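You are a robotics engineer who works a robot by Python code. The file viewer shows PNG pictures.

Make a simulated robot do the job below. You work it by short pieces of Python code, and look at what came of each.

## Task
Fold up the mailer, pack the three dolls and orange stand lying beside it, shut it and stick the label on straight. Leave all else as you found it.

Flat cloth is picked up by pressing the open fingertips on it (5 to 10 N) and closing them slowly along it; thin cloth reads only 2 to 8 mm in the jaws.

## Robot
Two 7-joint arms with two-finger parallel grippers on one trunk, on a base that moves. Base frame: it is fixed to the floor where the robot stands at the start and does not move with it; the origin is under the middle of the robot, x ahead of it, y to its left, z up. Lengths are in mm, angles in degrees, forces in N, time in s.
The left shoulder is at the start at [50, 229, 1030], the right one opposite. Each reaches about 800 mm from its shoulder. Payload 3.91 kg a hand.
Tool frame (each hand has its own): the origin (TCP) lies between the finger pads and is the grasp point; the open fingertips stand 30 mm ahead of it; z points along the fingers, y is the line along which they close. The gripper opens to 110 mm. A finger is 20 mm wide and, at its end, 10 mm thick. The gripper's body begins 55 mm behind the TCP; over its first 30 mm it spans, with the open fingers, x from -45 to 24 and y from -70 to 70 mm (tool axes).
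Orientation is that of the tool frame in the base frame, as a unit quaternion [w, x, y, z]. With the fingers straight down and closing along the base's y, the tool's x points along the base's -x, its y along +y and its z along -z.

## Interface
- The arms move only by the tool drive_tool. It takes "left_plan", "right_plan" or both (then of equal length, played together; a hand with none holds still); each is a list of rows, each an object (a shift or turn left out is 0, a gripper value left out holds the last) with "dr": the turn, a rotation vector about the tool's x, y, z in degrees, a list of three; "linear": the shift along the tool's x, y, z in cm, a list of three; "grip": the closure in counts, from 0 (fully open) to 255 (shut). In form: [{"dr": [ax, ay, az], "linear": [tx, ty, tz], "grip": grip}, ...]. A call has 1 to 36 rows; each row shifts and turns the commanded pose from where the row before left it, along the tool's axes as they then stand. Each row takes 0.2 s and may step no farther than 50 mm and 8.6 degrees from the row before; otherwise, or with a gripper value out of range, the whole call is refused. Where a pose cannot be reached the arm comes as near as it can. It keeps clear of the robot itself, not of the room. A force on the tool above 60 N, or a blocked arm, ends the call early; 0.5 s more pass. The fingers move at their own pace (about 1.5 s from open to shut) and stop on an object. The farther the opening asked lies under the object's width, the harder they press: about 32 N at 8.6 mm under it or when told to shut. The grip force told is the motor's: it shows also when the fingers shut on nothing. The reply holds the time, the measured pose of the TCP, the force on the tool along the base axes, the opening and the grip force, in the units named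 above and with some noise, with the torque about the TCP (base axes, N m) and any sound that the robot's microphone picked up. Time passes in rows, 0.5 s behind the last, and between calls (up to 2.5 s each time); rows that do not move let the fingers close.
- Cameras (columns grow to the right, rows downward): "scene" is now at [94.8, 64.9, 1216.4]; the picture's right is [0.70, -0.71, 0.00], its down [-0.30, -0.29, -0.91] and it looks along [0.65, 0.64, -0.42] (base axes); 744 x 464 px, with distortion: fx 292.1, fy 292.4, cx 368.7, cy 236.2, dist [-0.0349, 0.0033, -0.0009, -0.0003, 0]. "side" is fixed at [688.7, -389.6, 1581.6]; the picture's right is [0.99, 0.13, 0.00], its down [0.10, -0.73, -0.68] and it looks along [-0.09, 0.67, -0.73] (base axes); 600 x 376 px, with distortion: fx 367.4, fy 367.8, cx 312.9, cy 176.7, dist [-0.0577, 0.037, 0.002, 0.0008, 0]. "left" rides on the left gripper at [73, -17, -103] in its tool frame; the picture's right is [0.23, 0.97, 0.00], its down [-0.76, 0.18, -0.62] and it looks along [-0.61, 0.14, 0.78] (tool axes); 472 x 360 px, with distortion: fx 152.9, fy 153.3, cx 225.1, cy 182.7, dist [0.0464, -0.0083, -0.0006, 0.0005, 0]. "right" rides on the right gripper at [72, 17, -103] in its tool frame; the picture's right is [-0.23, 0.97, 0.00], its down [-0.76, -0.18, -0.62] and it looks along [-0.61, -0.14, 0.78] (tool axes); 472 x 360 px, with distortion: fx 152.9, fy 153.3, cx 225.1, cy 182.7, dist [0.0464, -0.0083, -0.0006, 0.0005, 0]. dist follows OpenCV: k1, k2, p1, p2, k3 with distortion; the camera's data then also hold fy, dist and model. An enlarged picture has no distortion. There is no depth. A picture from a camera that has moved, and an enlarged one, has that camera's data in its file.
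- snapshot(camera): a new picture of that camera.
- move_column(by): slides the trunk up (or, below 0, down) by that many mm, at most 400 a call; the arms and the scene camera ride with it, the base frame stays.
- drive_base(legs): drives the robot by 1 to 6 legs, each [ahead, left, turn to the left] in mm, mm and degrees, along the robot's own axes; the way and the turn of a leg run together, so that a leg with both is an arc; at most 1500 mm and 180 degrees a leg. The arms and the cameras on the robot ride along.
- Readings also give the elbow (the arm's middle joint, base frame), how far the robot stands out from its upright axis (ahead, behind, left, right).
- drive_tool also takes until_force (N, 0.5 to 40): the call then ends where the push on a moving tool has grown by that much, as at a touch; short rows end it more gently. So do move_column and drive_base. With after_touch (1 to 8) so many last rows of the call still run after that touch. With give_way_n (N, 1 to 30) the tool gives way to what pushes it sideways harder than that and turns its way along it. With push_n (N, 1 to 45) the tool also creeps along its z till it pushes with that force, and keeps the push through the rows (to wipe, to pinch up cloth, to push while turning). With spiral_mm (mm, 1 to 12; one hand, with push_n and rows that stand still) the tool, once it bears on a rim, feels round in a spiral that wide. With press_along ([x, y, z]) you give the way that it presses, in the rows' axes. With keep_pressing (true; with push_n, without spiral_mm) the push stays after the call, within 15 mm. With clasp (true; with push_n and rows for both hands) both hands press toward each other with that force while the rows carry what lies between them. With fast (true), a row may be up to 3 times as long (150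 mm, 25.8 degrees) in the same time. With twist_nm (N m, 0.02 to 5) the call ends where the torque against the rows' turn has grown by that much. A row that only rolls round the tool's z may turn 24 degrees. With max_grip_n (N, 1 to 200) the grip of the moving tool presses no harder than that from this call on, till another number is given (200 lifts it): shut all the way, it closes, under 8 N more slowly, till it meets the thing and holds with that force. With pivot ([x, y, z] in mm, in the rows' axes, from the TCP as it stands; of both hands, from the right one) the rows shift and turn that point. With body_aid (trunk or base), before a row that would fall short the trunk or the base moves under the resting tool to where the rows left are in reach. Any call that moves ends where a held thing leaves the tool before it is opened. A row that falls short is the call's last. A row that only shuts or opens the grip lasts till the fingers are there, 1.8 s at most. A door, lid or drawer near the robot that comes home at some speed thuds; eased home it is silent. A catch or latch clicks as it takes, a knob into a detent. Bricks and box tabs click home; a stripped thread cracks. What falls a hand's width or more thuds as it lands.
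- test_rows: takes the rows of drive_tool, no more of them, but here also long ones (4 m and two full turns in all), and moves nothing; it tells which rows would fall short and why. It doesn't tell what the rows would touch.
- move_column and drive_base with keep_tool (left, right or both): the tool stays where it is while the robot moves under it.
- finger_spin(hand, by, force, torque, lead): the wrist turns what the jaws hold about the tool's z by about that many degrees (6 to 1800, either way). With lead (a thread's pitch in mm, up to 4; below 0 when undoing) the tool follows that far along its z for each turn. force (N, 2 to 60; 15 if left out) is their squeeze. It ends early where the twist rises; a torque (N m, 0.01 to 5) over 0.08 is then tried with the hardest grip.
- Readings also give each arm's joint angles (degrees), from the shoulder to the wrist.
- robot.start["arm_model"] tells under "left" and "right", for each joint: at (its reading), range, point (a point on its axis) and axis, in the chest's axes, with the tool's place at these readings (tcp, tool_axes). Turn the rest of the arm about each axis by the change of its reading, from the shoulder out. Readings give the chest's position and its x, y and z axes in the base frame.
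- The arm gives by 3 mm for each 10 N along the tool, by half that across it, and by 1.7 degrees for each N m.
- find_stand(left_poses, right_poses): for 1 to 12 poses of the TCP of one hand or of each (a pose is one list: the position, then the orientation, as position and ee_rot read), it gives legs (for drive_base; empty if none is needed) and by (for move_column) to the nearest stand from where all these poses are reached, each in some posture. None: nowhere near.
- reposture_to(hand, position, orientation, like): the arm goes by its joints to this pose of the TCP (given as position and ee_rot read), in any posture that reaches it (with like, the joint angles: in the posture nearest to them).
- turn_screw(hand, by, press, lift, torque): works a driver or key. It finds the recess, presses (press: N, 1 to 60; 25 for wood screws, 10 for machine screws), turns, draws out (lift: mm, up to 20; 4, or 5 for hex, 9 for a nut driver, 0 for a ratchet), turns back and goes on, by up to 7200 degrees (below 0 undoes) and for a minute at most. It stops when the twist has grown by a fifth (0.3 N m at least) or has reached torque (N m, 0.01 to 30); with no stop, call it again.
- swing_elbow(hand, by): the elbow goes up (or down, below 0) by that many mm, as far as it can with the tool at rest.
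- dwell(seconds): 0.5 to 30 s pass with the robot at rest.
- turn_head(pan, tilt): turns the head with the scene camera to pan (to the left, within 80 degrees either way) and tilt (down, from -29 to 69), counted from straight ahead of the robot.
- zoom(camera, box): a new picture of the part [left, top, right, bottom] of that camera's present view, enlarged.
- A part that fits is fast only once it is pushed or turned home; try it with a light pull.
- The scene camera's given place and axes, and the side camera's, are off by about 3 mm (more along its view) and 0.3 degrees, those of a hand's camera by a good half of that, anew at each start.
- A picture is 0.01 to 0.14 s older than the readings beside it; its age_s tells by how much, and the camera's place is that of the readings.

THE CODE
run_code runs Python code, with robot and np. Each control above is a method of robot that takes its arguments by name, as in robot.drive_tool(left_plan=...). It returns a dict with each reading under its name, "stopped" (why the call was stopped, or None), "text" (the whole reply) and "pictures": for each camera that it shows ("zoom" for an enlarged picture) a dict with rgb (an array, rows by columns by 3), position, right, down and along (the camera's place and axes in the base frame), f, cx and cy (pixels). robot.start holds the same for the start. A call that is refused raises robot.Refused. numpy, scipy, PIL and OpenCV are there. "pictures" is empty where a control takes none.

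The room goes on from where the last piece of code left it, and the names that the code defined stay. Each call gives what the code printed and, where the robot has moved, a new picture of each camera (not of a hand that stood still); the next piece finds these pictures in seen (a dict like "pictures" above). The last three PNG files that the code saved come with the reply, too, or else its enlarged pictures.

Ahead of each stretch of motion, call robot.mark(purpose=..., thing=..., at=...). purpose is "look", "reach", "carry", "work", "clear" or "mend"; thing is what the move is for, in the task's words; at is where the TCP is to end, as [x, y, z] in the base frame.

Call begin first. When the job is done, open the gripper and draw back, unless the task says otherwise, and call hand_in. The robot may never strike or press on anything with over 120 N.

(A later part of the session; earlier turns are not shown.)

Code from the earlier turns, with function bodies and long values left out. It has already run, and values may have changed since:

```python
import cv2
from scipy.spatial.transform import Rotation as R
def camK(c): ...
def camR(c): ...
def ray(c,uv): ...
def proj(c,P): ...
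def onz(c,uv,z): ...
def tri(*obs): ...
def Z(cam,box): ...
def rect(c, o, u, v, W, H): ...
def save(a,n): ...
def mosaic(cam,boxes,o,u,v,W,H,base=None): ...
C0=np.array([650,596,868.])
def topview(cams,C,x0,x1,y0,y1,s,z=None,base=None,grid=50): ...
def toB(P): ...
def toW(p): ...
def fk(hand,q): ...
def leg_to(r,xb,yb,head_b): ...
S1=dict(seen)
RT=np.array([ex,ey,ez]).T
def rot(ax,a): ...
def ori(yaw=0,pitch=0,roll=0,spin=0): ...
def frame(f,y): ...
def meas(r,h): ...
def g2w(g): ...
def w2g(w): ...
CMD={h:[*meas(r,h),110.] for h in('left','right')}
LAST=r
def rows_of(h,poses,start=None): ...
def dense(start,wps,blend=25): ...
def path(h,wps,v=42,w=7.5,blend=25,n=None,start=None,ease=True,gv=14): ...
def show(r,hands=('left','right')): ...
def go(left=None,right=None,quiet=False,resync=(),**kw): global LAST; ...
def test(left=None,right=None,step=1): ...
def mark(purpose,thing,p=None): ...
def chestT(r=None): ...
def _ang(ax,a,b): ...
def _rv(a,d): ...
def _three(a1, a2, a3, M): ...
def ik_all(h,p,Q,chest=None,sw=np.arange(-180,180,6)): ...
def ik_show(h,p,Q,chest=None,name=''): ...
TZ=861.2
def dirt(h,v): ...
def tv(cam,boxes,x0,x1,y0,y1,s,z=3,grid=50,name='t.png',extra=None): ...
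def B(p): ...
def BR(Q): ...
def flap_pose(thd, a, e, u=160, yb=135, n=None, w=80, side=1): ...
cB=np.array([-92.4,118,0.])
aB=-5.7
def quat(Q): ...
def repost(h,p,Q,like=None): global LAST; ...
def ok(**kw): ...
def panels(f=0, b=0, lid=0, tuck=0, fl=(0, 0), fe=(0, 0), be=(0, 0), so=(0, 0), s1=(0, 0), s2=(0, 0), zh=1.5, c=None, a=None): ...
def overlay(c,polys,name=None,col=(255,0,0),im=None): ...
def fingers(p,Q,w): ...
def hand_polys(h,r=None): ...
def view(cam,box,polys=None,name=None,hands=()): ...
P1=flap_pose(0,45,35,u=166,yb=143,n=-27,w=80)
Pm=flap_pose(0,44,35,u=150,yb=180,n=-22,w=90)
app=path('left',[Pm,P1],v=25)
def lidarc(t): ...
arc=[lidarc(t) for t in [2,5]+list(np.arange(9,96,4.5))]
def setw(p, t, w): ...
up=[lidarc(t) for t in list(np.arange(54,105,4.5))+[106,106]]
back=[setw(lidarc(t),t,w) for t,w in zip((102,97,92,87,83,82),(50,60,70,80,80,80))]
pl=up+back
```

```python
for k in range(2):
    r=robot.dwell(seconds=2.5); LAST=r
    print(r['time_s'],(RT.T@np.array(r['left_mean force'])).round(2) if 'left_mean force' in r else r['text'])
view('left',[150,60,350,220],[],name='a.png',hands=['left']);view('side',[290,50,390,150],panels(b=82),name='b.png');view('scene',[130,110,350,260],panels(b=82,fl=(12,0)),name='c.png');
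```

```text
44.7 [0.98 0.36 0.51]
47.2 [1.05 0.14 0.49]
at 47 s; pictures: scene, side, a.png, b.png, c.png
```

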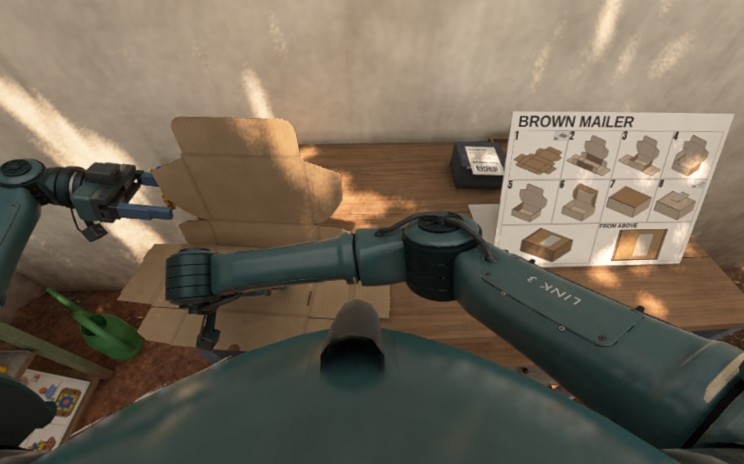

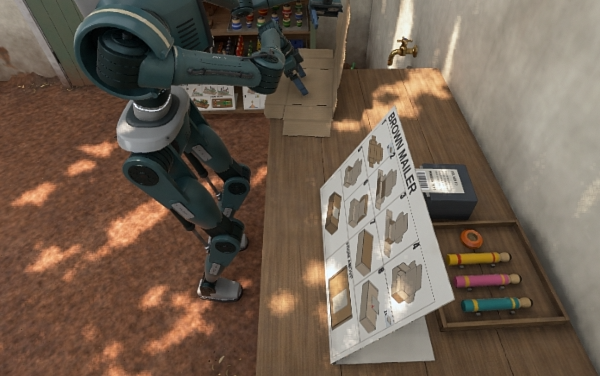

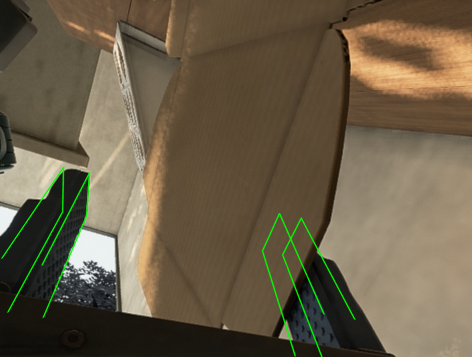

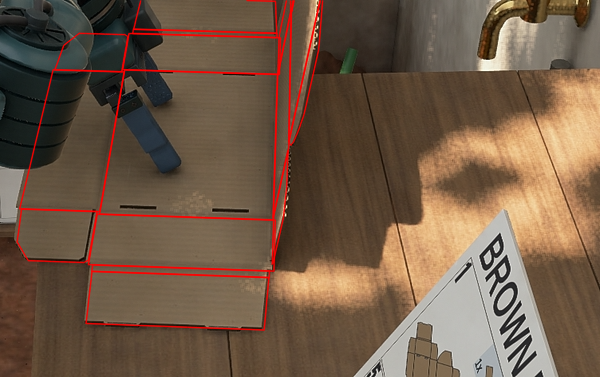

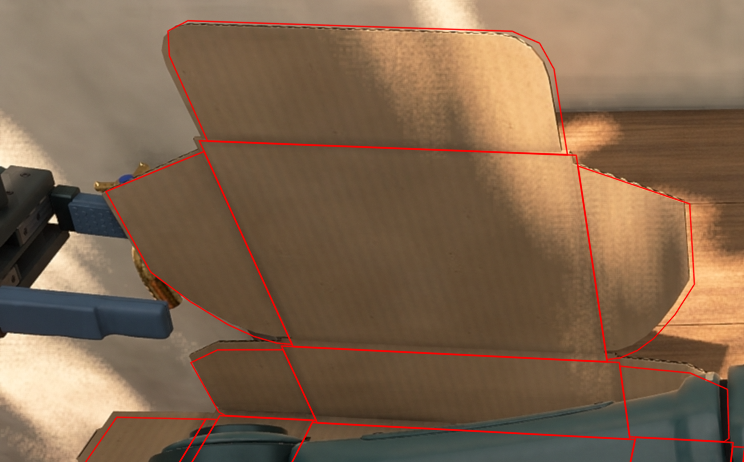

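```python
def mf(r,h): return (RT.T@np.array(r[h+'_mean force'])).round(2)
up=[setw(lidarc(t),t,80) for t in (85,91,97,103,109,115,120,122,122,122,122,122,122)]
back=[setw(lidarc(t),t,w) for t,w in zip((119,113,107,101,95,89,83,77,72,70),(85,95,105,110,110,110,110,110,110,110))]
mark('work','mailer back wall',back[-1][0])
if ok(left=up+back):
    r=go(left=up)
    c1=view('side',[220,0,400,150],panels(b=122),name='a.png')
    r=go(left=back+[back[-1]]*6)
    c2=view('side',[240,0,420,150],panels(b=70),name='b.png');view('left',[150,60,350,220],[],name='c.png',hands=['left'])
```

```text
test 23 rows, step 1 : every row is in reach
t 49.9 stopped: None
 left: p [-128.7  263.7  116.4] -cmd [ 0.3  1.  -0.2] rot err [-0.   0.   0.1] F [ 0.8 -0.   0.4] T [0.04 0.03 0.05] w 80.3 gf 0.9 q [-12, 46, 21, 93, 122, -84, -115] elb [-474.  370.  148.]
 right: p [-128.3  117.    33.5] -cmd [0.2 0.4 0. ] rot err [-0.1  0.1  0.1] F [-1.5 -4.  22.9] T [-0.09 -0.07 -0.24] w 100.0 gf 0.0 q [65, -24, -98, 69, -140, 85, -87] elb [-220. -184.  239.]
  | left_mean force: [0.67, 0.16, 0.91]
  | right_mean force: [0.04, -4.13, 19.99]
  | left joints allow a turn about the tool's z of: [60.0, -310.0]
  | stops so far: 1
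t 53.2 stopped: None
 left: p [ -9.4 248.8 171.9] -cmd [-0.9  1.4 -0.1] rot err [-0.4 -0.2  0.3] F [0.2 0.3 0.4] T [ 0.01 -0.   -0.02] w 109.9 gf 0.1 q [31, 47, -11, 62, 128, -95, -67] elb [-325.  361.  189.]
 right: p [-128.3  117.1   33.5] -cmd [0.2 0.5 0. ] rot err [-0.1  0.1  0.1] F [-1.4 -3.7 21.4] T [-0.03 -0.06 -0.18] w 100.0 gf 0.1 q [65, -24, -98, 68, -140, 85, -87] elb [-222. -182.  241.]
  | left_mean force: [0.24, 0.13, -0.11]
  | right_mean force: [-0.77, -3.67, 21.15]
  | left joints allow a turn about the tool's z of: [110.0, -250.0]
  | stops so far: 1
at 53 s; pictures: scene, left, side, a.png, b.png, c.png
```

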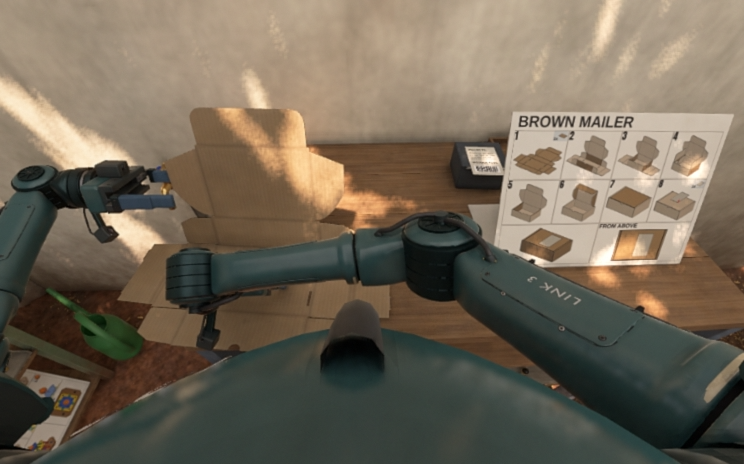

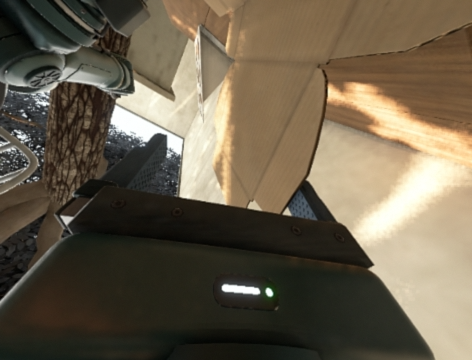

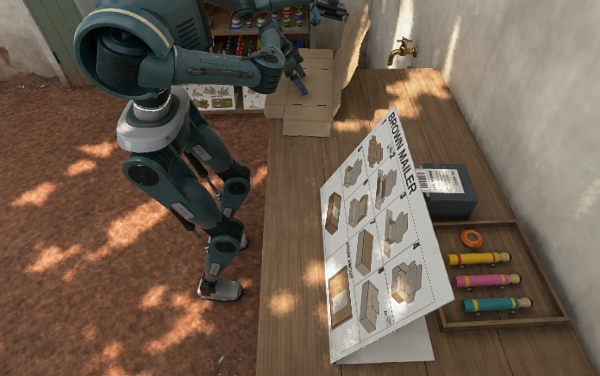

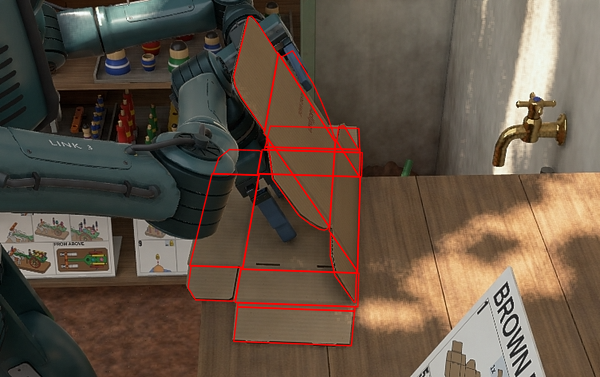

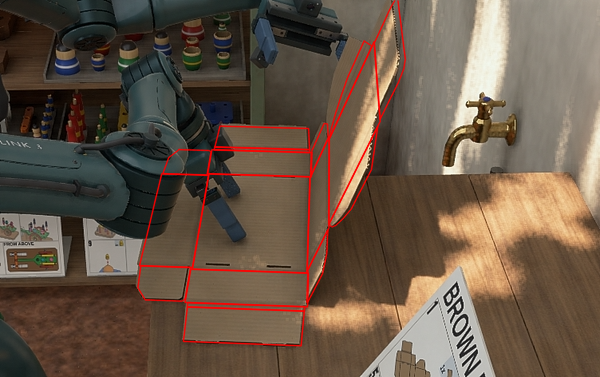

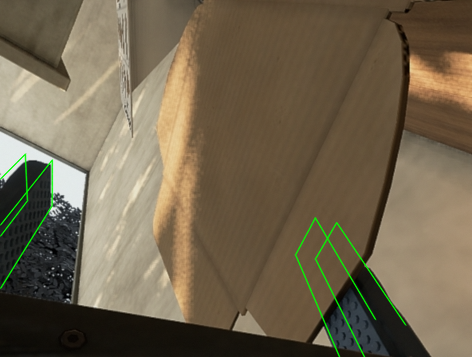

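```python
def hold_pose(xb,yb,yaw,pitch,z=3.0):
    Q=BR(ori(yaw=yaw,pitch=pitch)); e=B([xb,yb,z])
    return e-30*Q[:,2]-8.3*Q[:,0]*(1 if pitch>3 else 0)+[0,0,0.3 if pitch>3 else -0.5],Q
def press(h,N,pre=3.5,step=1.2,along=(0,0,-1),extra=None):
    p0=CMD[h][0].copy(); Q=CMD[h][1]
    r=go(**{h:[(p0+[0,0,-step*k],Q,None) for k in range(1,10)]},until_force=3,quiet=True)
    p0=CMD[h][0].copy(); CMD[h][1]=Q
    return go(**{h:[(p0,Q,None)]*3+(extra(p0,Q) if extra else [])},push_n=N,press_along=dirt(h,along),keep_pressing=True)
ph,Qh=hold_pose(0,-228,78,22)
print(ph, hold_pose(-28,-5,8.7,28)[0], CMD['right'][0])
wr=path('right',[(CMD['right'][0]+[0,-15,22],CMD['right'][1]),(ph+[0,5,22],Qh),(ph+[0,0,3],Qh)],blend=15)
ik_show('right',ph,Qh)
mark('reach','mailer',ph)
if ok(right=wr):
    go(right=wr,quiet=True); r=press('right',20)
```

```text
[-116.12196189 -112.24754166   34.22475036] [-127.50457814  115.45211007   33.68504176] [-128.48337782  116.59516123   33.5       ]
 d=393
   j6 1 sw 0 .. 144 n 19 best 24 [24, 10, -38, 108, -144, 99, 156] m 16 E [-338. -365.   83.]
   j6 -1 sw -6 .. 144 n 26 best 60 [48, 27, -69, 108, 56, -77, -4] m 36 E [-263. -451.  173.]
test 12 rows, step 1 : every row is in reach
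t 57.2 stopped: stopped in row 3 (right hand): the force on the tool changed by as much as was asked; the commanded pose now lies on the row's line, as far along as the tool got
 left: p [ -8.8 248.7 170.4] -cmd [-0.3  1.3 -1.6] rot err [-0.1 -0.   0.1] F [ 0.2 -0.   0. ] T [ 0.02 -0.01  0.03] w 109.9 gf 0.1 q [32, 48, -12, 62, 129, -94, -67] elb [-322.  366.  190.]
 right: p [-112.6 -110.7   33.1] -cmd [3.5 1.5 6.7] rot err [-0.2 -0.  -0.4] F [ 0.1 -0.6  2.2] T [-0.02 -0.15  0.  ] w 100.6 gf 0.1 q [78, 29, -104, 107, -110, 53, -172] elb [-203. -456.  296.]
  | right joints allow a turn about the tool's z of: [360.0, 0.0]
  | stops so far: 1
  | stopped in row 3 (right hand): the force on the tool changed by as much as was asked; the commanded pose now lies on the row's line, as far along as the tool got
t 58.0 stopped: None
 left: p [ -9.5 248.8 171. ] -cmd [-1.   1.5 -1. ] rot err [-0.2 -0.1  0.2] F [-0.1  0.7 -0.3] T [ 0.   -0.04  0.03] w 109.9 gf 0.0 q [32, 48, -12, 62, 129, -94, -67] elb [-322.  366.  190.]
 right: p [-113.  -111.    32.7] -cmd [-0.5 -0.3 -0.4] rot err [-0.1 -0.3 -0.3] F [-0.7 -1.5 20.3] T [-0.03 -0.13  0.09] w 100.6 gf 0.5 q [77, 29, -104, 107, -110, 53, -172] elb [-203. -461.  293.]
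  | left_mean force: [0.35, 0.31, -0.29]
  | right_mean force: [0.11, -0.91, 13.75]
  | right joints allow a turn about the tool's z of: [360.0, 0.0]
  | stops so far: 1
at 58 s; pictures: scene, right, side
```

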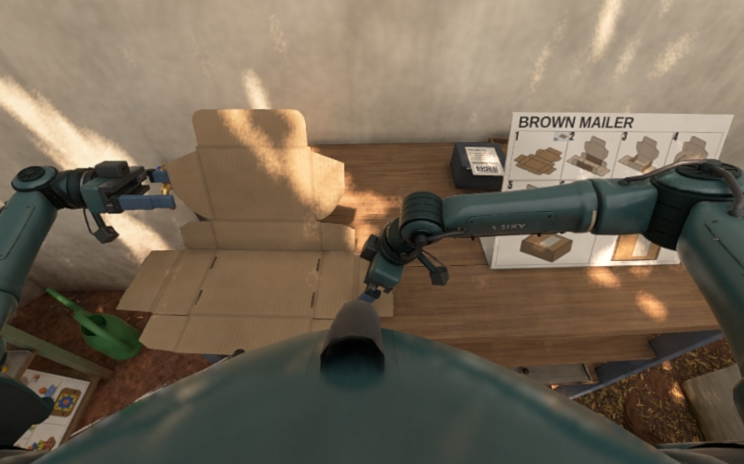

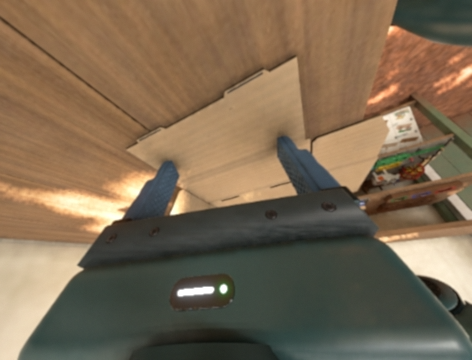

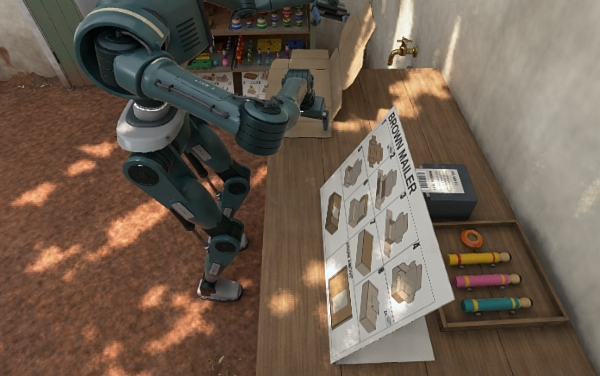

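```python
from matplotlib.path import Path as _P
```

```text
Traceback (most recent call last):
  File "code32", line 2, in <module>
    from matplotlib.path import Path as _P
ModuleNotFoundError: No module named 'matplotlib'
at 58 s; pictures: none, as the robot has not moved
```

```python
def samples(P,d=5):
    P=np.array(P); o=P[0]; e1=P[1]-P[0]; e1/=np.linalg.norm(e1)
    n=sum(np.cross(P[i]-o,P[i+1]-o) for i in range(len(P)-1)); n/=np.linalg.norm(n); e2=np.cross(n,e1)
    q=np.c_[(P-o)@e1,(P-o)@e2]; lo,hi=q.min(0),q.max(0)
    g=np.array(np.meshgrid(np.arange(lo[0],hi[0],d),np.arange(lo[1],hi[1],d))).reshape(2,-1).T
    q_=q[:-1]; sg=np.sign(sum(q[i,0]*q[i+1,1]-q[i,1]*q[i+1,0] for i in range(len(q)-1)))
    m=np.ones(len(g),bool)
    for i in range(len(q)-1):
        e=q[i+1]-q[i]; m&=sg*(e[0]*(g[:,1]-q[i,1])-e[1]*(g[:,0]-q[i,0]))>=-1e-6
    g=g[m]; E=np.concatenate([np.linspace(P[i],P[i+1],max(2,int(np.linalg.norm(P[i+1]-P[i])/2.5))) for i in range(len(P)-1)])
    return np.r_[o+g[:,:1]*e1+g[:,1:]*e2,E]
def hand_boxes(h,w):
    cy=-17 if h=='left' else 17; a=w/2
    return {'f+':[(-10,a,3),(10,a+10,30)],'f-':[(-10,-a-10,3),(10,-a,30)],'F+':[(-11,a,-55),(11,a+15,3)],'F-':[(-11,-a-15,-55),(11,-a,3)],
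      'body':[(-24,-70,-120),(24,70,-55)],'conn':[(-46,-45,-125),(-24,45,-70)],'neck':[(-40,-40,-160),(40,40,-120)],'wrist':[(-50,-50,-240),(50,50,-160)],'cam':[(56,cy-24,-140),(106,cy+24,-88)],'brk':[(24,cy-10,-160),(70,cy+10,-115)]}
def clear(h,pose,polys,skip=(),thr=12,half=1.5,pts=None):
    p,Q,w=pose; res={}
    S={k:samples(v) for k,v in polys.items()}
    if pts: S.update(pts)
    for k,s in S.items():
        L=(s-p)@Q
        for b,(lo,hi) in hand_boxes(h,w).items():
            if (b,k) in skip: continue
            dd=np.maximum(np.array(lo)-L,L-np.array(hi)); d=np.linalg.norm(np.maximum(dd,0),axis=1)+np.minimum(dd.max(1),0)
            if d.min()-half<thr: res[b+':'+k]=round(float(d.min()-half),1)
    for b,(lo,hi) in hand_boxes(h,w).items():
        cs=np.array([[x,y,z] for x in(lo[0],hi[0]) for y in(lo[1],hi[1]) for z in(lo[2],hi[2])])@Q.T+p
        m=(cs[:,0]>-232)&(cs[:,1]<228)
        if m.any() and cs[m,2].min()<thr: res[b+':table']=round(float(cs[m,2].min()),1)
    return res
def tip_of(p,s): q,Q,w=p; return q+30*Q[:,2]+s*Q[:,1]*w/2
def lidarc2(t,w):
    if t<=118: return setw(lidarc(t),t,w)
    a=lidarc(t); Q=lidarc(118+(t-118)*0.2)[1]; tip=tip_of(a,1)
    return (tip-30*Q[:,2]-Q[:,1]*w/2,Q,w)
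for t in (100,120,135,148):
    pn=panels(b=t+(1.5 if t>125 else 0),fl=(12,0))
    print(t,'L',clear('left',lidarc2(t,40),pn),'R',clear('right',CMD['right'],pn,thr=20))
ts=[74,80,87,94,101,108,115,122,129,136,142,146,148]
up=[lidarc2(t,w) for t,w in zip(ts,np.interp(ts,[70,115],[110,40]))]
ts=[145,139,132,125,118,111,104,97,90,84,79,76]
back=[lidarc2(t,w) for t,w in zip(ts,np.interp(ts,[90,125],[110,40]))]
ok(left=up+back)
```

```text
100 L {'f+:lid': 9.2, 'f+:flL': -0.0, 'F+:flL': -0.0} R {'f+:soR': 9.1, 'f+:spR': 4.8, 'f+:inR': -0.8, 'f-:inR': -1.4, 'f+:table': 1.1, 'f-:table': 1.1}
120 L {'f+:lid': 9.2, 'f+:flL': -0.2, 'F+:flL': 0.1} R {'f+:soR': 9.1, 'f+:spR': 4.8, 'f+:inR': -0.8, 'f-:inR': -1.4, 'f+:table': 1.1, 'f-:table': 1.1}
135 L {'f+:lid': 10.6, 'f+:flL': 1.9, 'F+:flL': 4.5} R {'f+:soR': 9.1, 'f+:spR': 4.8, 'f+:inR': -0.8, 'f-:inR': -1.4, 'f+:table': 1.1, 'f-:table': 1.1}
148 L {'f+:lid': 11.3, 'f+:flL': 0.4, 'F+:flL': 5.1, 'cam:inL': 8.2} R {'f+:soR': 9.1, 'f+:spR': 4.8, 'f+:inR': -0.8, 'f-:inR': -1.4, 'f+:table': 1.1, 'f-:table': 1.1}
test 25 rows, step 1 : every row is in reach
at 58 s; pictures: scene, side
```

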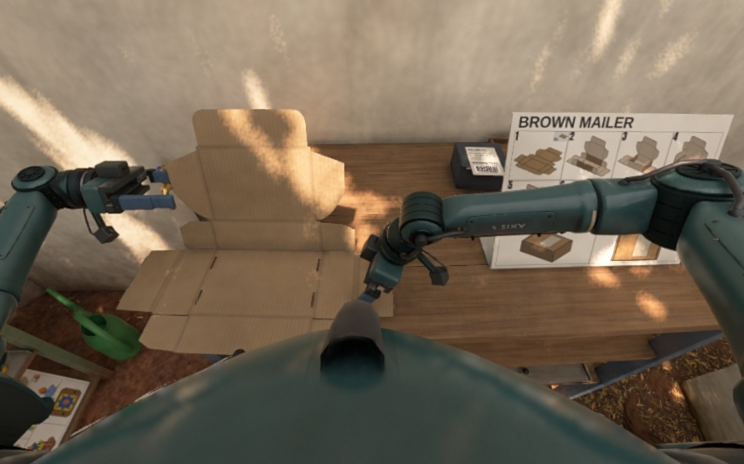

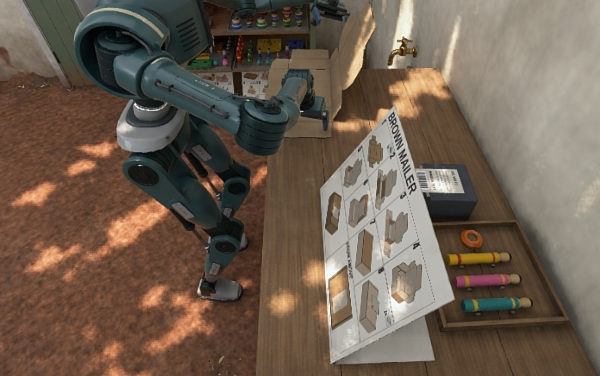

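```python
mark('work','mailer back wall',back[-1][0])
r=go(left=up+[up[-1]]*3)
c1=view('side',[200,10,380,160],panels(b=149),name='a.png')
r=go(left=back+[back[-1]]*4)
c2=view('side',[240,0,420,150],panels(b=86),name='b.png');view('scene',[100,90,400,370],panels(b=86),name='c.png');
```

```text
t 61.3 stopped: None
 left: p [-160.3  271.5   76.2] -cmd [-0.6  1.6 -0.9] rot err [-0.2 -0.1  0.2] F [0.1 0.3 2.8] T [-0.05 -0.06  0.02] w 41.0 gf 1.5 q [-19, 44, 23, 91, 123, -85, -126] elb [-504.  363.  148.]
 right: p [-113.  -111.    32.6] -cmd [ 0.   0.  -0.1] rot err [-0.1 -0.3 -0.3] F [-0.6 -2.5 20.4] T [-0.08 -0.1   0.1 ] w 100.6 gf 0.0 q [77, 29, -104, 107, -110, 53, -172] elb [-203. -461.  293.]
  | left_mean force: [1.67, -0.11, 2.49]
  | right_mean force: [-0.21, -1.6, 19.53]
  | left joints allow a turn about the tool's z of: [50.0, -320.0]
  | stops so far: 1
t 65.0 stopped: None
 left: p [-27.3 250.7 172.3] -cmd [-2.   1.1  0.4] rot err [-0.3 -0.1  0.4] F [ 0.7 -0.3 -0.6] T [-0.01  0.   -0.01] w 109.9 gf 0.1 q [28, 51, -12, 67, 129, -94, -72] elb [-339.  373.  196.]
 right: p [-113.  -111.    32.6] -cmd [ 0.   0.  -0.1] rot err [-0.1 -0.3 -0.3] F [-1.2 -1.  19.4] T [-0.04 -0.1   0.12] w 100.6 gf 0.0 q [77, 29, -104, 107, -110, 53, -172] elb [-203. -461.  293.]
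  | left_mean force: [0.11, 0.0, -0.38]
  | right_mean force: [-0.2, -1.55, 19.85]
  | left joints allow a turn about the tool's z of: [110.0, -260.0]
  | stops so far: 1
at 65 s; pictures: scene, left, side, a.png, b.png, c.png
```

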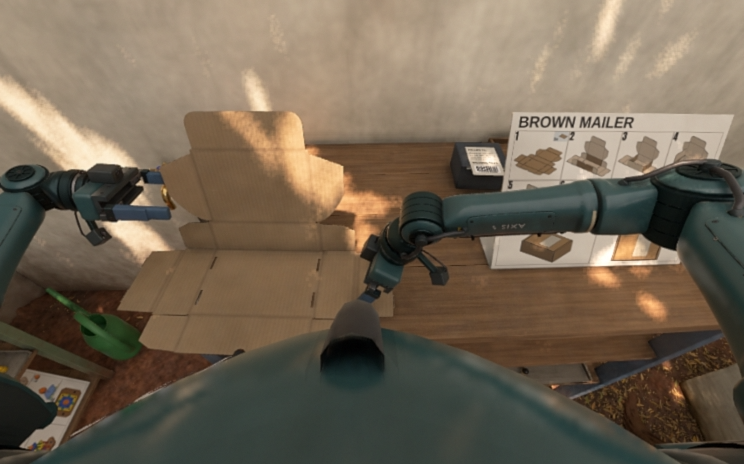

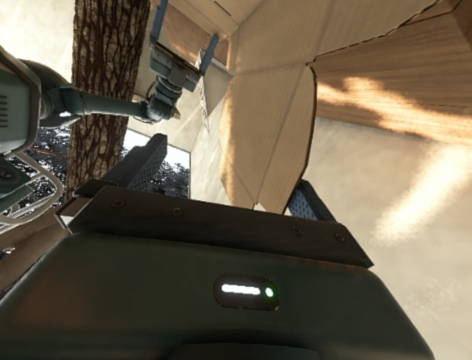

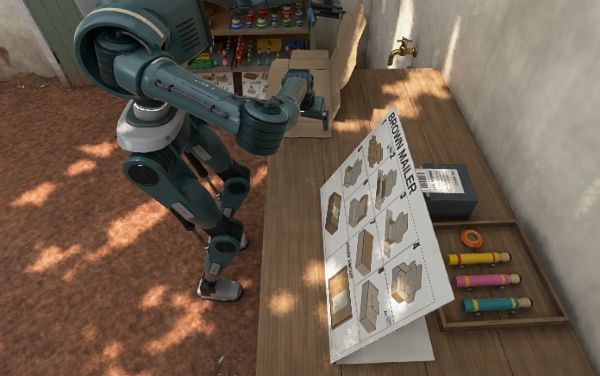

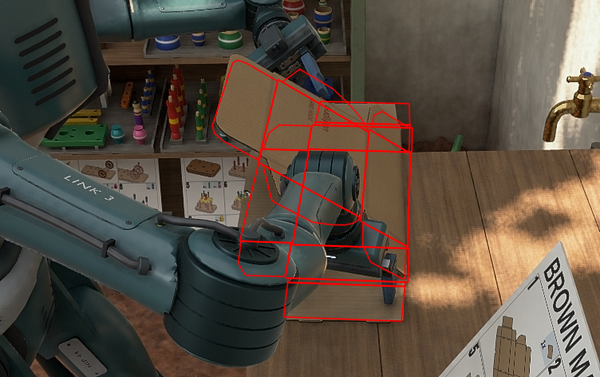

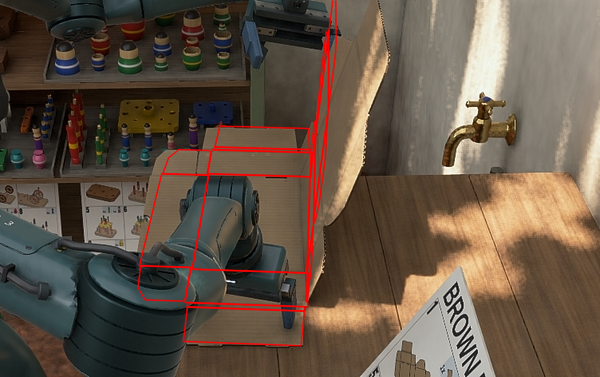

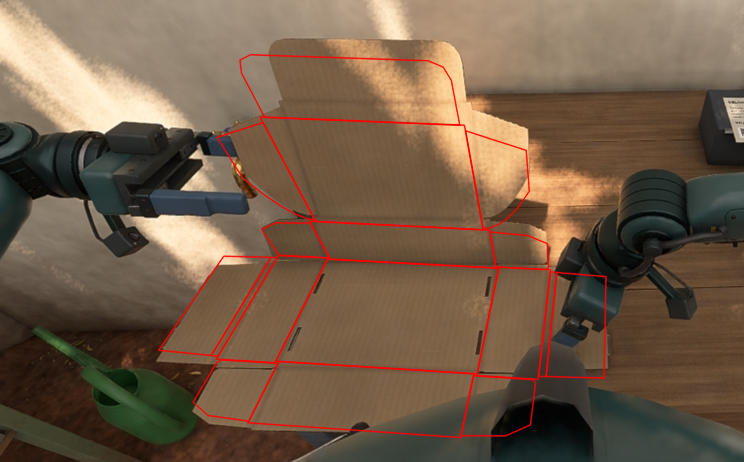

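```python
CAL={'scene':dict(dp=[1.3,2.4,0],dr=[-0.20,0.11,0]),'side':dict(dp=[1.3,0.9,0],dr=[0,0,0]),'left':dict(dp=[0,0,0],dr=[0,0,0]),'right':dict(dp=[2.4,0,0],dr=[0,0,0])}
def fix(c,cam):
    c=dict(c); M=camR(c).T; k=CAL[cam]
    c['position']=np.array(c['position'])+M@np.array(k['dp'],float)
    M=M@R.from_rotvec(np.radians(k['dr'])).as_matrix(); c['right'],c['down'],c['along']=M.T; return c
def Z(cam,box): return fix(robot.zoom(camera=cam,box=[int(b) for b in box])['pictures']['zoom'],cam)
def SN(cam): return fix(robot.snapshot(camera=cam)['pictures'][cam],cam)
def view(cam,box,polys=None,name=None,hands=()):
    c=Z(cam,box) if box is not None else SN(cam)
    im=overlay(c,polys or [])
    for h in hands: overlay(c,hand_polys(h),col=(0,255,0),im=im)
    save(im,name or cam+'_v.png'); return c
def tv(cam,boxes,x0,x1,y0,y1,s,z=3,grid=50,name='t.png',extra=None):
    im=topview([Z(cam,b) for b in boxes],C0,x0,x1,y0,y1,s,z=TZ+z,base=SN(cam),grid=grid)
    for poly in (extra.values() if isinstance(extra,dict) else extra or []):
        pts=np.array([[(y1-p[1])/s,(x1-p[0])/s] for p in poly]); cv2.polylines(im,[np.round(pts*8).astype(np.int32)],False,(255,0,0),1,cv2.LINE_AA,3)
    save(im,name); return im
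# check on the earlier flat blank
c=S1['scene']; uv=proj(c,toW([7.2,2.1,3])); print(toB(onz(fix(c,'scene'),uv,TZ+3)))
tv('scene',[[x,y,x+124,y+77] for y in (230,285) for x in (115,200,285)],-260,30,-180,400,0.5,name='a.png')
view('side',[290,0,400,140],[],name='b.png'); view('left',[170,40,370,215],[],name='c.png',hands=['left']);
```

```text
[ 1.04649336 -0.92083793  3.        ]
at 65 s; pictures: a.png, b.png, c.png
```

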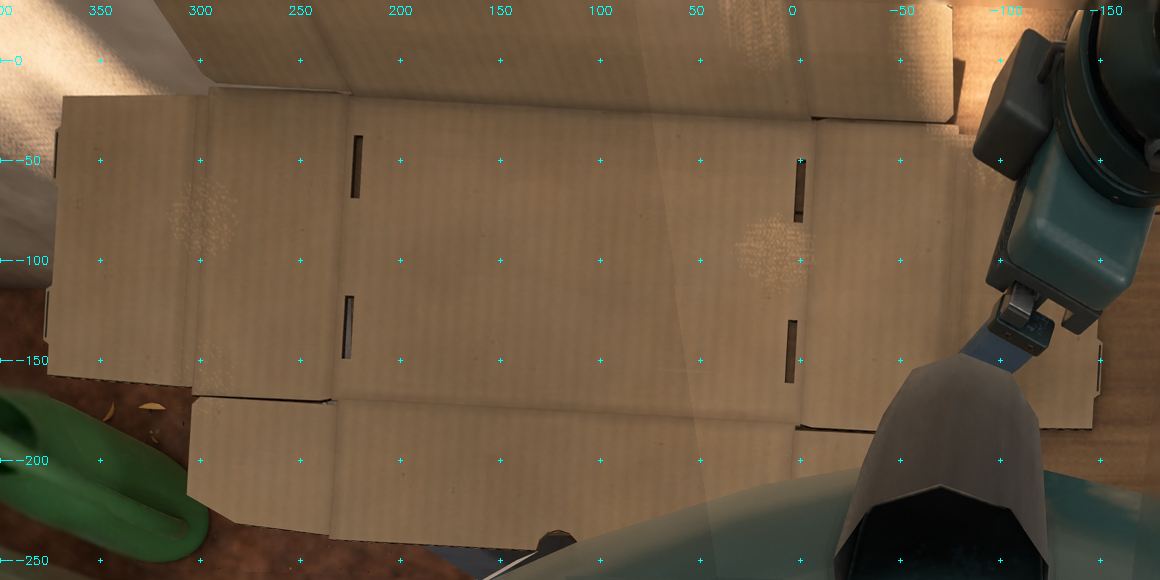

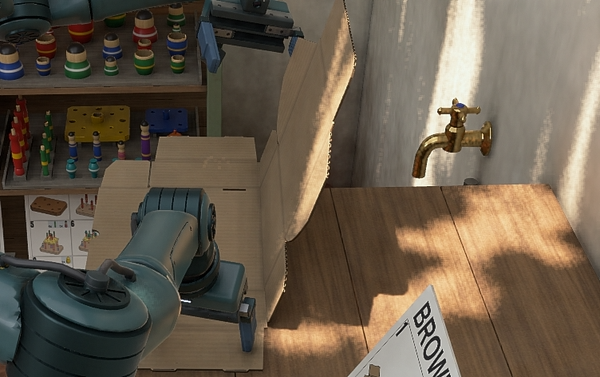

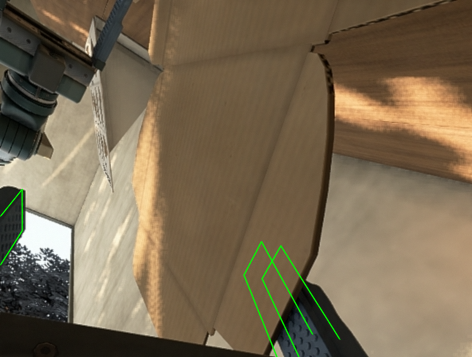

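```python
cB=np.array([-99.3,113.2,0.]); aB=-3.1
view('scene',[150,100,370,260],panels(b=73,fl=(12,0)),name='a.png');view('side',[290,0,400,140],panels(b=73,fl=(12,0)),name='b.png');
pn=panels(b=73,fl=(12,0)); view('left',[170,40,370,215],{k:pn[k] for k in('flL','beL')},name='c.png')
print(clear('left',(*meas(LAST,'left'),110),pn))
```

```text
{'f+:flL': 0.5, 'F+:flL': 0.4}
at 65 s; pictures: a.png, b.png, c.png
```

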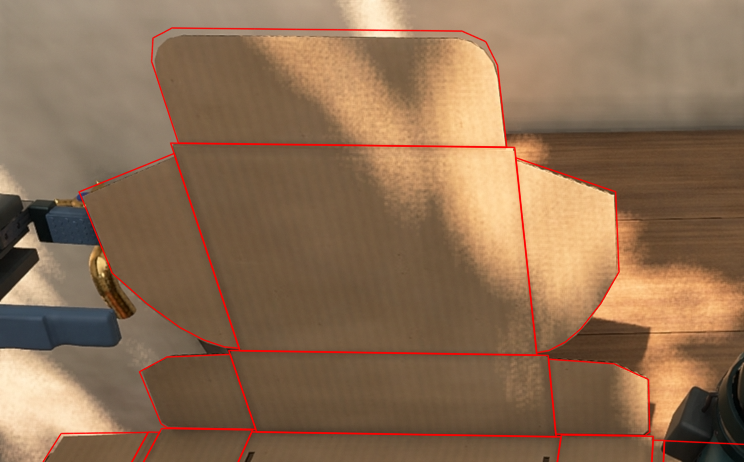

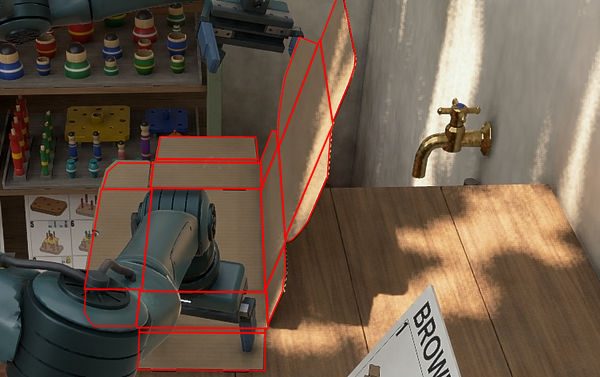

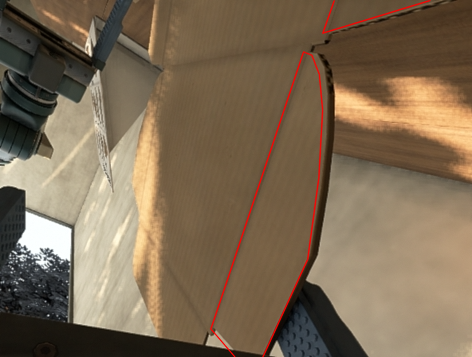

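```python
def mind(h,pose,S,parts=('f+','f-','F+','F-'),half=1.5):
    p,Q,w=pose; L=(S-p)@Q; hb=hand_boxes(h,w); m=1e9
    for b in parts:
        lo,hi=hb[b]; dd=np.maximum(np.array(lo)-L,L-np.array(hi)); m=min(m,(np.linalg.norm(np.maximum(dd,0),axis=1)+np.minimum(dd.max(1),0)).min())
    return m-half
def touch(h,tip,Q,w,n,polys,gap=0,parts=('f+','f-','F+','F-'),off=0):
    # move the fingertip (centre of closed tip, or offset 'off' along tool y) from far along n until it meets the panels
    S=np.concatenate([samples(v,3) for v in polys]); n=np.array(n,float); t=45.
    for i in range(60):
        p=np.array(tip)+n*t-30*Q[:,2]-off*Q[:,1]; d=mind(h,(p,Q,w),S,parts)-gap
        if d<0.05: break
        t-=max(d,0.05)
        if t<-45: break
    return (p,Q,w)
ST=dict(b=73,fl=(12,0))
def front_pose(t,yb=82,gap=0):
    Q=BR(ori(yaw=np.interp(t,[0,60,165],[-47,-47,-55]),pitch=np.interp(t,[0,60,165],[55,53,30])))
    r_=np.interp(t,[0,15,40,165],[66,60,52,52]); Rw=rot('y',t)
    tip=B(np.array([-75.8,0,1.5])+Rw@np.array([-r_,yb,0])); n=BR(Rw)@np.array([0,0,-1.])
    pn=panels(f=t,**ST); return touch('left',tip,Q,0,n,[pn['front'],pn['feL']],gap=gap)
c_now=cB.copy(); cB=c_now+[-14,0,0]
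ph,Qh=hold_pose(24,-50,0,0)
for t in (0,15,30,45,70,100,130,150,165):
    fp=front_pose(t); tipc=fp[0]+30*fp[1][:,2]
    cs=np.array([fp[0]+fp[1]@np.array([x,y,30]) for x in(-10,10) for y in(-10,10)])
    print(t,tipc.round(1),'max x',cs[:,0].max().round(1),clear('left',fp,panels(f=t,**ST),thr=10),clear('right',(ph,Qh,100),panels(f=t,**ST),thr=10))
    if t in(0,45,165): ik_show('left',*fp[:2])
cB=c_now
```

```text
0 [-250.5  202.7  -30.2] max x -239.1 {'f+:front': 6.5, 'f-:front': 8.9, 'F+:front': 0.0, 'F-:front': 7.9, 'F+:feL': 4.0} {'f+:base': -0.5, 'f-:base': -0.5, 'f-:soR': 7.7, 'f+:table': 2.5, 'f-:table': 2.5}
 d=344
   j6 1 sw 6 .. 168 n 23 best 42 [-36, 5, 40, 119, -100, 83, 98] m 25 E [-623.  185.  101.]
   j6 -1 sw 6 .. 168 n 21 best 42 [-36, 5, 40, 119, 80, -83, -82] m 25 E [-623.  185.  101.]
15 [-249.8  202.7  -10.4] max x -238.4 {'f+:front': 4.9, 'f-:front': 8.7, 'F+:front': 0.0, 'F-:front': 8.0, 'F+:feL': 5.2} {'f+:base': -0.5, 'f-:base': -0.5, 'f-:soR': 7.7, 'f+:table': 2.5, 'f-:table': 2.5}
30 [-244.2  202.4    8.4] max x -232.8 {'f+:front': 3.5, 'f-:front': 8.5, 'F+:front': 0.0, 'F-:front': 8.3, 'F+:feL': 6.2} {'f+:base': -0.5, 'f-:base': -0.5, 'f-:soR': 7.7, 'f+:table': 2.5, 'f-:table': 2.5}
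45 [-235.1  201.9   24.5] max x -223.6 {'f+:front': 3.4, 'f-:front': 8.8, 'F+:front': 0.0, 'F-:front': 9.6, 'F+:feL': 7.5} {'f+:base': -0.5, 'f-:base': -0.5, 'f-:soR': 7.7, 'f+:table': 2.5, 'f-:table': 2.5}
 d=305
   j6 1 sw 12 .. 168 n 28 best 30 [-28, 3, 46, 128, -104, 95, 109] m 16 E [-590.  175.   81.]
   j6 -1 sw 12 .. 168 n 25 best 30 [-28, 3, 46, 128, 76, -95, -71] m 16 E [-590.  175.   81.]
70 [-215.9  200.9   45.4] max x -204.2 {'f+:front': -0.4, 'f-:front': 6.9, 'F+:front': 4.8} {'f+:base': -0.5, 'f-:base': -0.5, 'f-:soR': 7.7, 'f+:table': 2.5, 'f-:table': 2.5}
100 [-187.4  199.3   54.8] max x -175.1 {'f+:front': 0.4, 'f-:front': 7.4} {'f+:base': -0.5, 'f-:base': -0.5, 'f-:soR': 7.7, 'f+:table': 2.5, 'f-:table': 2.5}
130 [-156.9  197.7   46.2] max x -144.2 {'f+:front': -0.1, 'f-:front': 6.0} {'f+:base': -0.5, 'f-:base': -0.5, 'f-:soR': 7.7, 'f+:table': 2.5, 'f-:table': 2.5}
150 [-143.3  196.9   34. ] max x -130.4 {'f+:front': 0.7, 'f-:front': 3.8} {'f+:base': -0.5, 'f-:base': -0.5, 'f-:soR': 7.7, 'f+:table': 2.5, 'f-:table': 2.5}
165 [-136.3  196.6   21.9] max x -123.2 {'f+:front': 0.4, 'f-:front': 2.3} {'f+:base': -0.5, 'f-:base': -0.5, 'f-:soR': 7.7, 'f+:table': 2.5, 'f-:table': 2.5}
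 d=337
   j6 1 sw 12 .. 168 n 27 best 42 [-10, 36, 14, 121, -118, 91, 137] m 23 E [-475.  327.  112.]
   j6 -1 sw 12 .. 162 n 26 best 42 [-10, 36, 14, 121, 62, -91, -43] m 23 E [-475.  327.  112.]
at 65 s; pictures: none, as the robot has not moved
```

```python
def front_pose(t,yb=84,gap=0):
    Q=BR(ori(yaw=np.interp(t,[0,60,165],[-58,-58,-58]),pitch=np.interp(t,[0,45,165],[61,58,30])))
    r_=np.interp(t,[0,15,40,165],[69,62,52,52]); Rw=rot('y',t)
    tip=B(np.array([-75.8,0,1.5])+Rw@np.array([-r_,yb,0])); n=BR(Rw)@np.array([0,0,-1.])
    pn=panels(f=t,**ST); return touch('left',tip,Q,0,n,[pn['front'],pn['feL']],gap=gap)
cB=c_now+[-13,0,0]
F0=front_pose(0,gap=3); Fpre=(F0[0]-45*F0[1][:,2]+[-12,0,8],F0[1],0)
farc=[front_pose(t) for t in range(0,166,15)]
cB=c_now
pL,QL,_=CMD['left']
wl=path('left',[(pL-62*QL[:,2]+[-5,0,0],QL,100),(np.array([-220,310,125.]),Fpre[1],30),Fpre],blend=60)
ph,Qh=hold_pose(38,-50,0,0)
wr=path('right',[(CMD['right'][0]+[3,8,20],CMD['right'][1]),(ph+[0,-8,20],Qh),(ph+[0,0,3],Qh)],blend=15,n=len(wl))
print([clear('left',p,panels(**ST),thr=8) for p in wl]); print([clear('right',p,panels(**ST),thr=4) for p in wr])
g=ok(left=wl+path('left',[F0],start=Fpre)+farc,right=wr)
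```

```text
[{'f+:flL': -0.8, 'F+:flL': -0.8}, {}, {}, {}, {}, {}, {}, {}, {}, {}, {}]
[{}, {}, {}, {}, {}, {}, {}, {}, {}, {}, {}, {}, {'f+:base': 2.5, 'f-:base': 2.5}]
test 25 rows, step 1 : every row is in reach
at 65 s; pictures: scene, side
```

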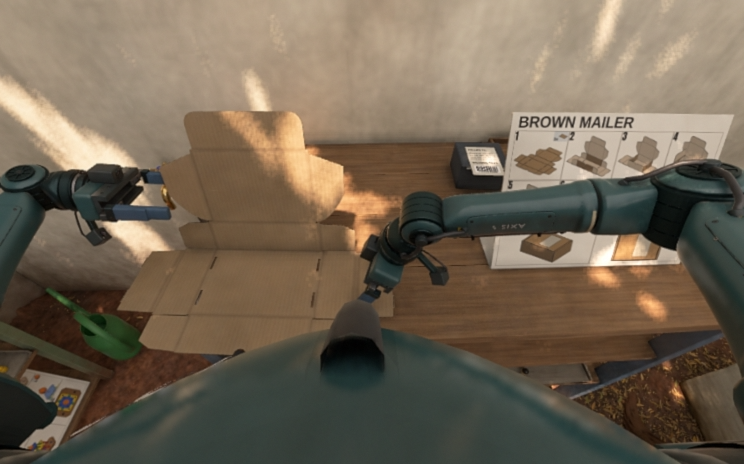

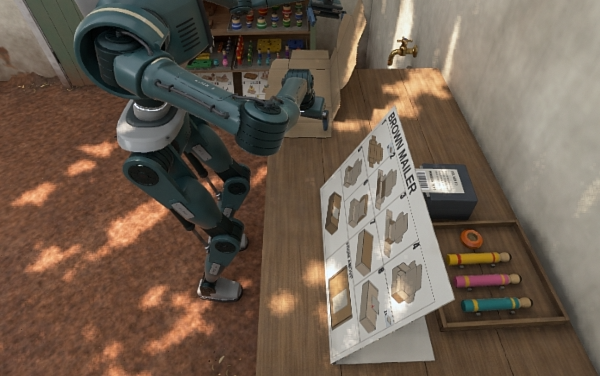

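```python
wl=path('left',[(pL-62*QL[:,2]+2*QL[:,1],QL,110),(np.array([-220,310,125.]),Fpre[1],30),Fpre],blend=40)
mark('reach','mailer front wall',Fpre[0])
go(left=wl,right=wr)
mark('carry','mailer',ph+[-30,0,0])
r=press('right',18,extra=lambda p0,Q:[(p0+[-30*s,0,0],Q,None) for s in (.1,.3,.5,.7,.9,1,1)])
tv('scene',[[x,y,x+124,y+77] for y in (230,285) for x in (115,200,285)],-280,30,-180,400,0.5,name='a.png')
view('left',None,panels(**ST),name='b.png');
```

```text
t 68.1 stopped: None
 left: p [-296.2  260.9   12.2] -cmd [-0.1 -1.5 -0.7] rot err [-0.4 -0.2  0.3] F [-0.4  0.2  1.4] T [-0.03  0.02  0.02] w 0.0 gf 25.0 q [-50, 27, 38, 111, 109, -75, -95] elb [-651.  299.  174.]
 right: p [-65.7  59.1  31.3] -cmd [-1.6 -2.2 -4.2] rot err [ 0.1  0.5 -0.1] F [-5.  -7.9 17.9] T [-0.   -0.01  0.02] w 99.8 gf 0.0 q [74, -20, -96, 47, -100, 80, -110] elb [-195. -201.  278.]
  | left joints allow a turn about the tool's z of: [80.0, -280.0]
  | right joints allow a turn about the tool's z of: [280.0, -60.0]
  | stops so far: 1
t 69.2 stopped: stopped in row 3 (right hand): the force on the tool changed by as much as was asked; the commanded pose now lies on the row's line, as far along as the tool got
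 left: p [-295.   261.8   11.3] -cmd [ 1.  -0.6 -1.6] rot err [-0.3 -0.3  0.2] F [-0.3  0.8  0.7] T [-0.03  0.01  0.01] w 0.0 gf 24.7 q [-50, 28, 38, 111, 109, -76, -95] elb [-647.  301.  175.]
 right: p [-64.2  60.9  32.6] -cmd [-0.2 -0.3  7.9] rot err [-0.   0.5 -0.1] F [ 0.8 -1.   2.3] T [ 0.   -0.03  0.  ] w 100.4 gf 0.0 q [74, -20, -96, 47, -100, 80, -110] elb [-197. -203.  279.]
  | right joints allow a turn about the tool's z of: [280.0, -60.0]
  | stops so far: 1
  | stopped in row 3 (right hand): the force on the tool changed by as much as was asked; the commanded pose now lies on the row's line, as far along as the tool got
t 71.3 stopped: None
 left: p [-295.2  261.5   11.2] -cmd [ 0.9 -0.8 -1.7] rot err [-0.3 -0.3  0.2] F [ 0.1 -0.6  0.9] T [-0.05 -0.02  0.  ] w 0.0 gf 24.5 q [-50, 28, 38, 111, 109, -76, -95] elb [-647.  301.  175.]
 right: p [-89.9  61.8  31.7] -cmd [ 4.3  0.9 -0.9] rot err [ 0.  -0.1 -0.2] F [ 7.6 -1.  16.8] T [-0.11 -0.23  0.04] w 100.4 gf 0.0 q [74, -17, -97, 57, -102, 80, -103] elb [-189. -220.  277.]
  | right joints allow a turn about the tool's z of: [280.0, -70.0]
  | stops so far: 1
at 71 s; pictures: scene, right, left, side, a.png, b.png
```

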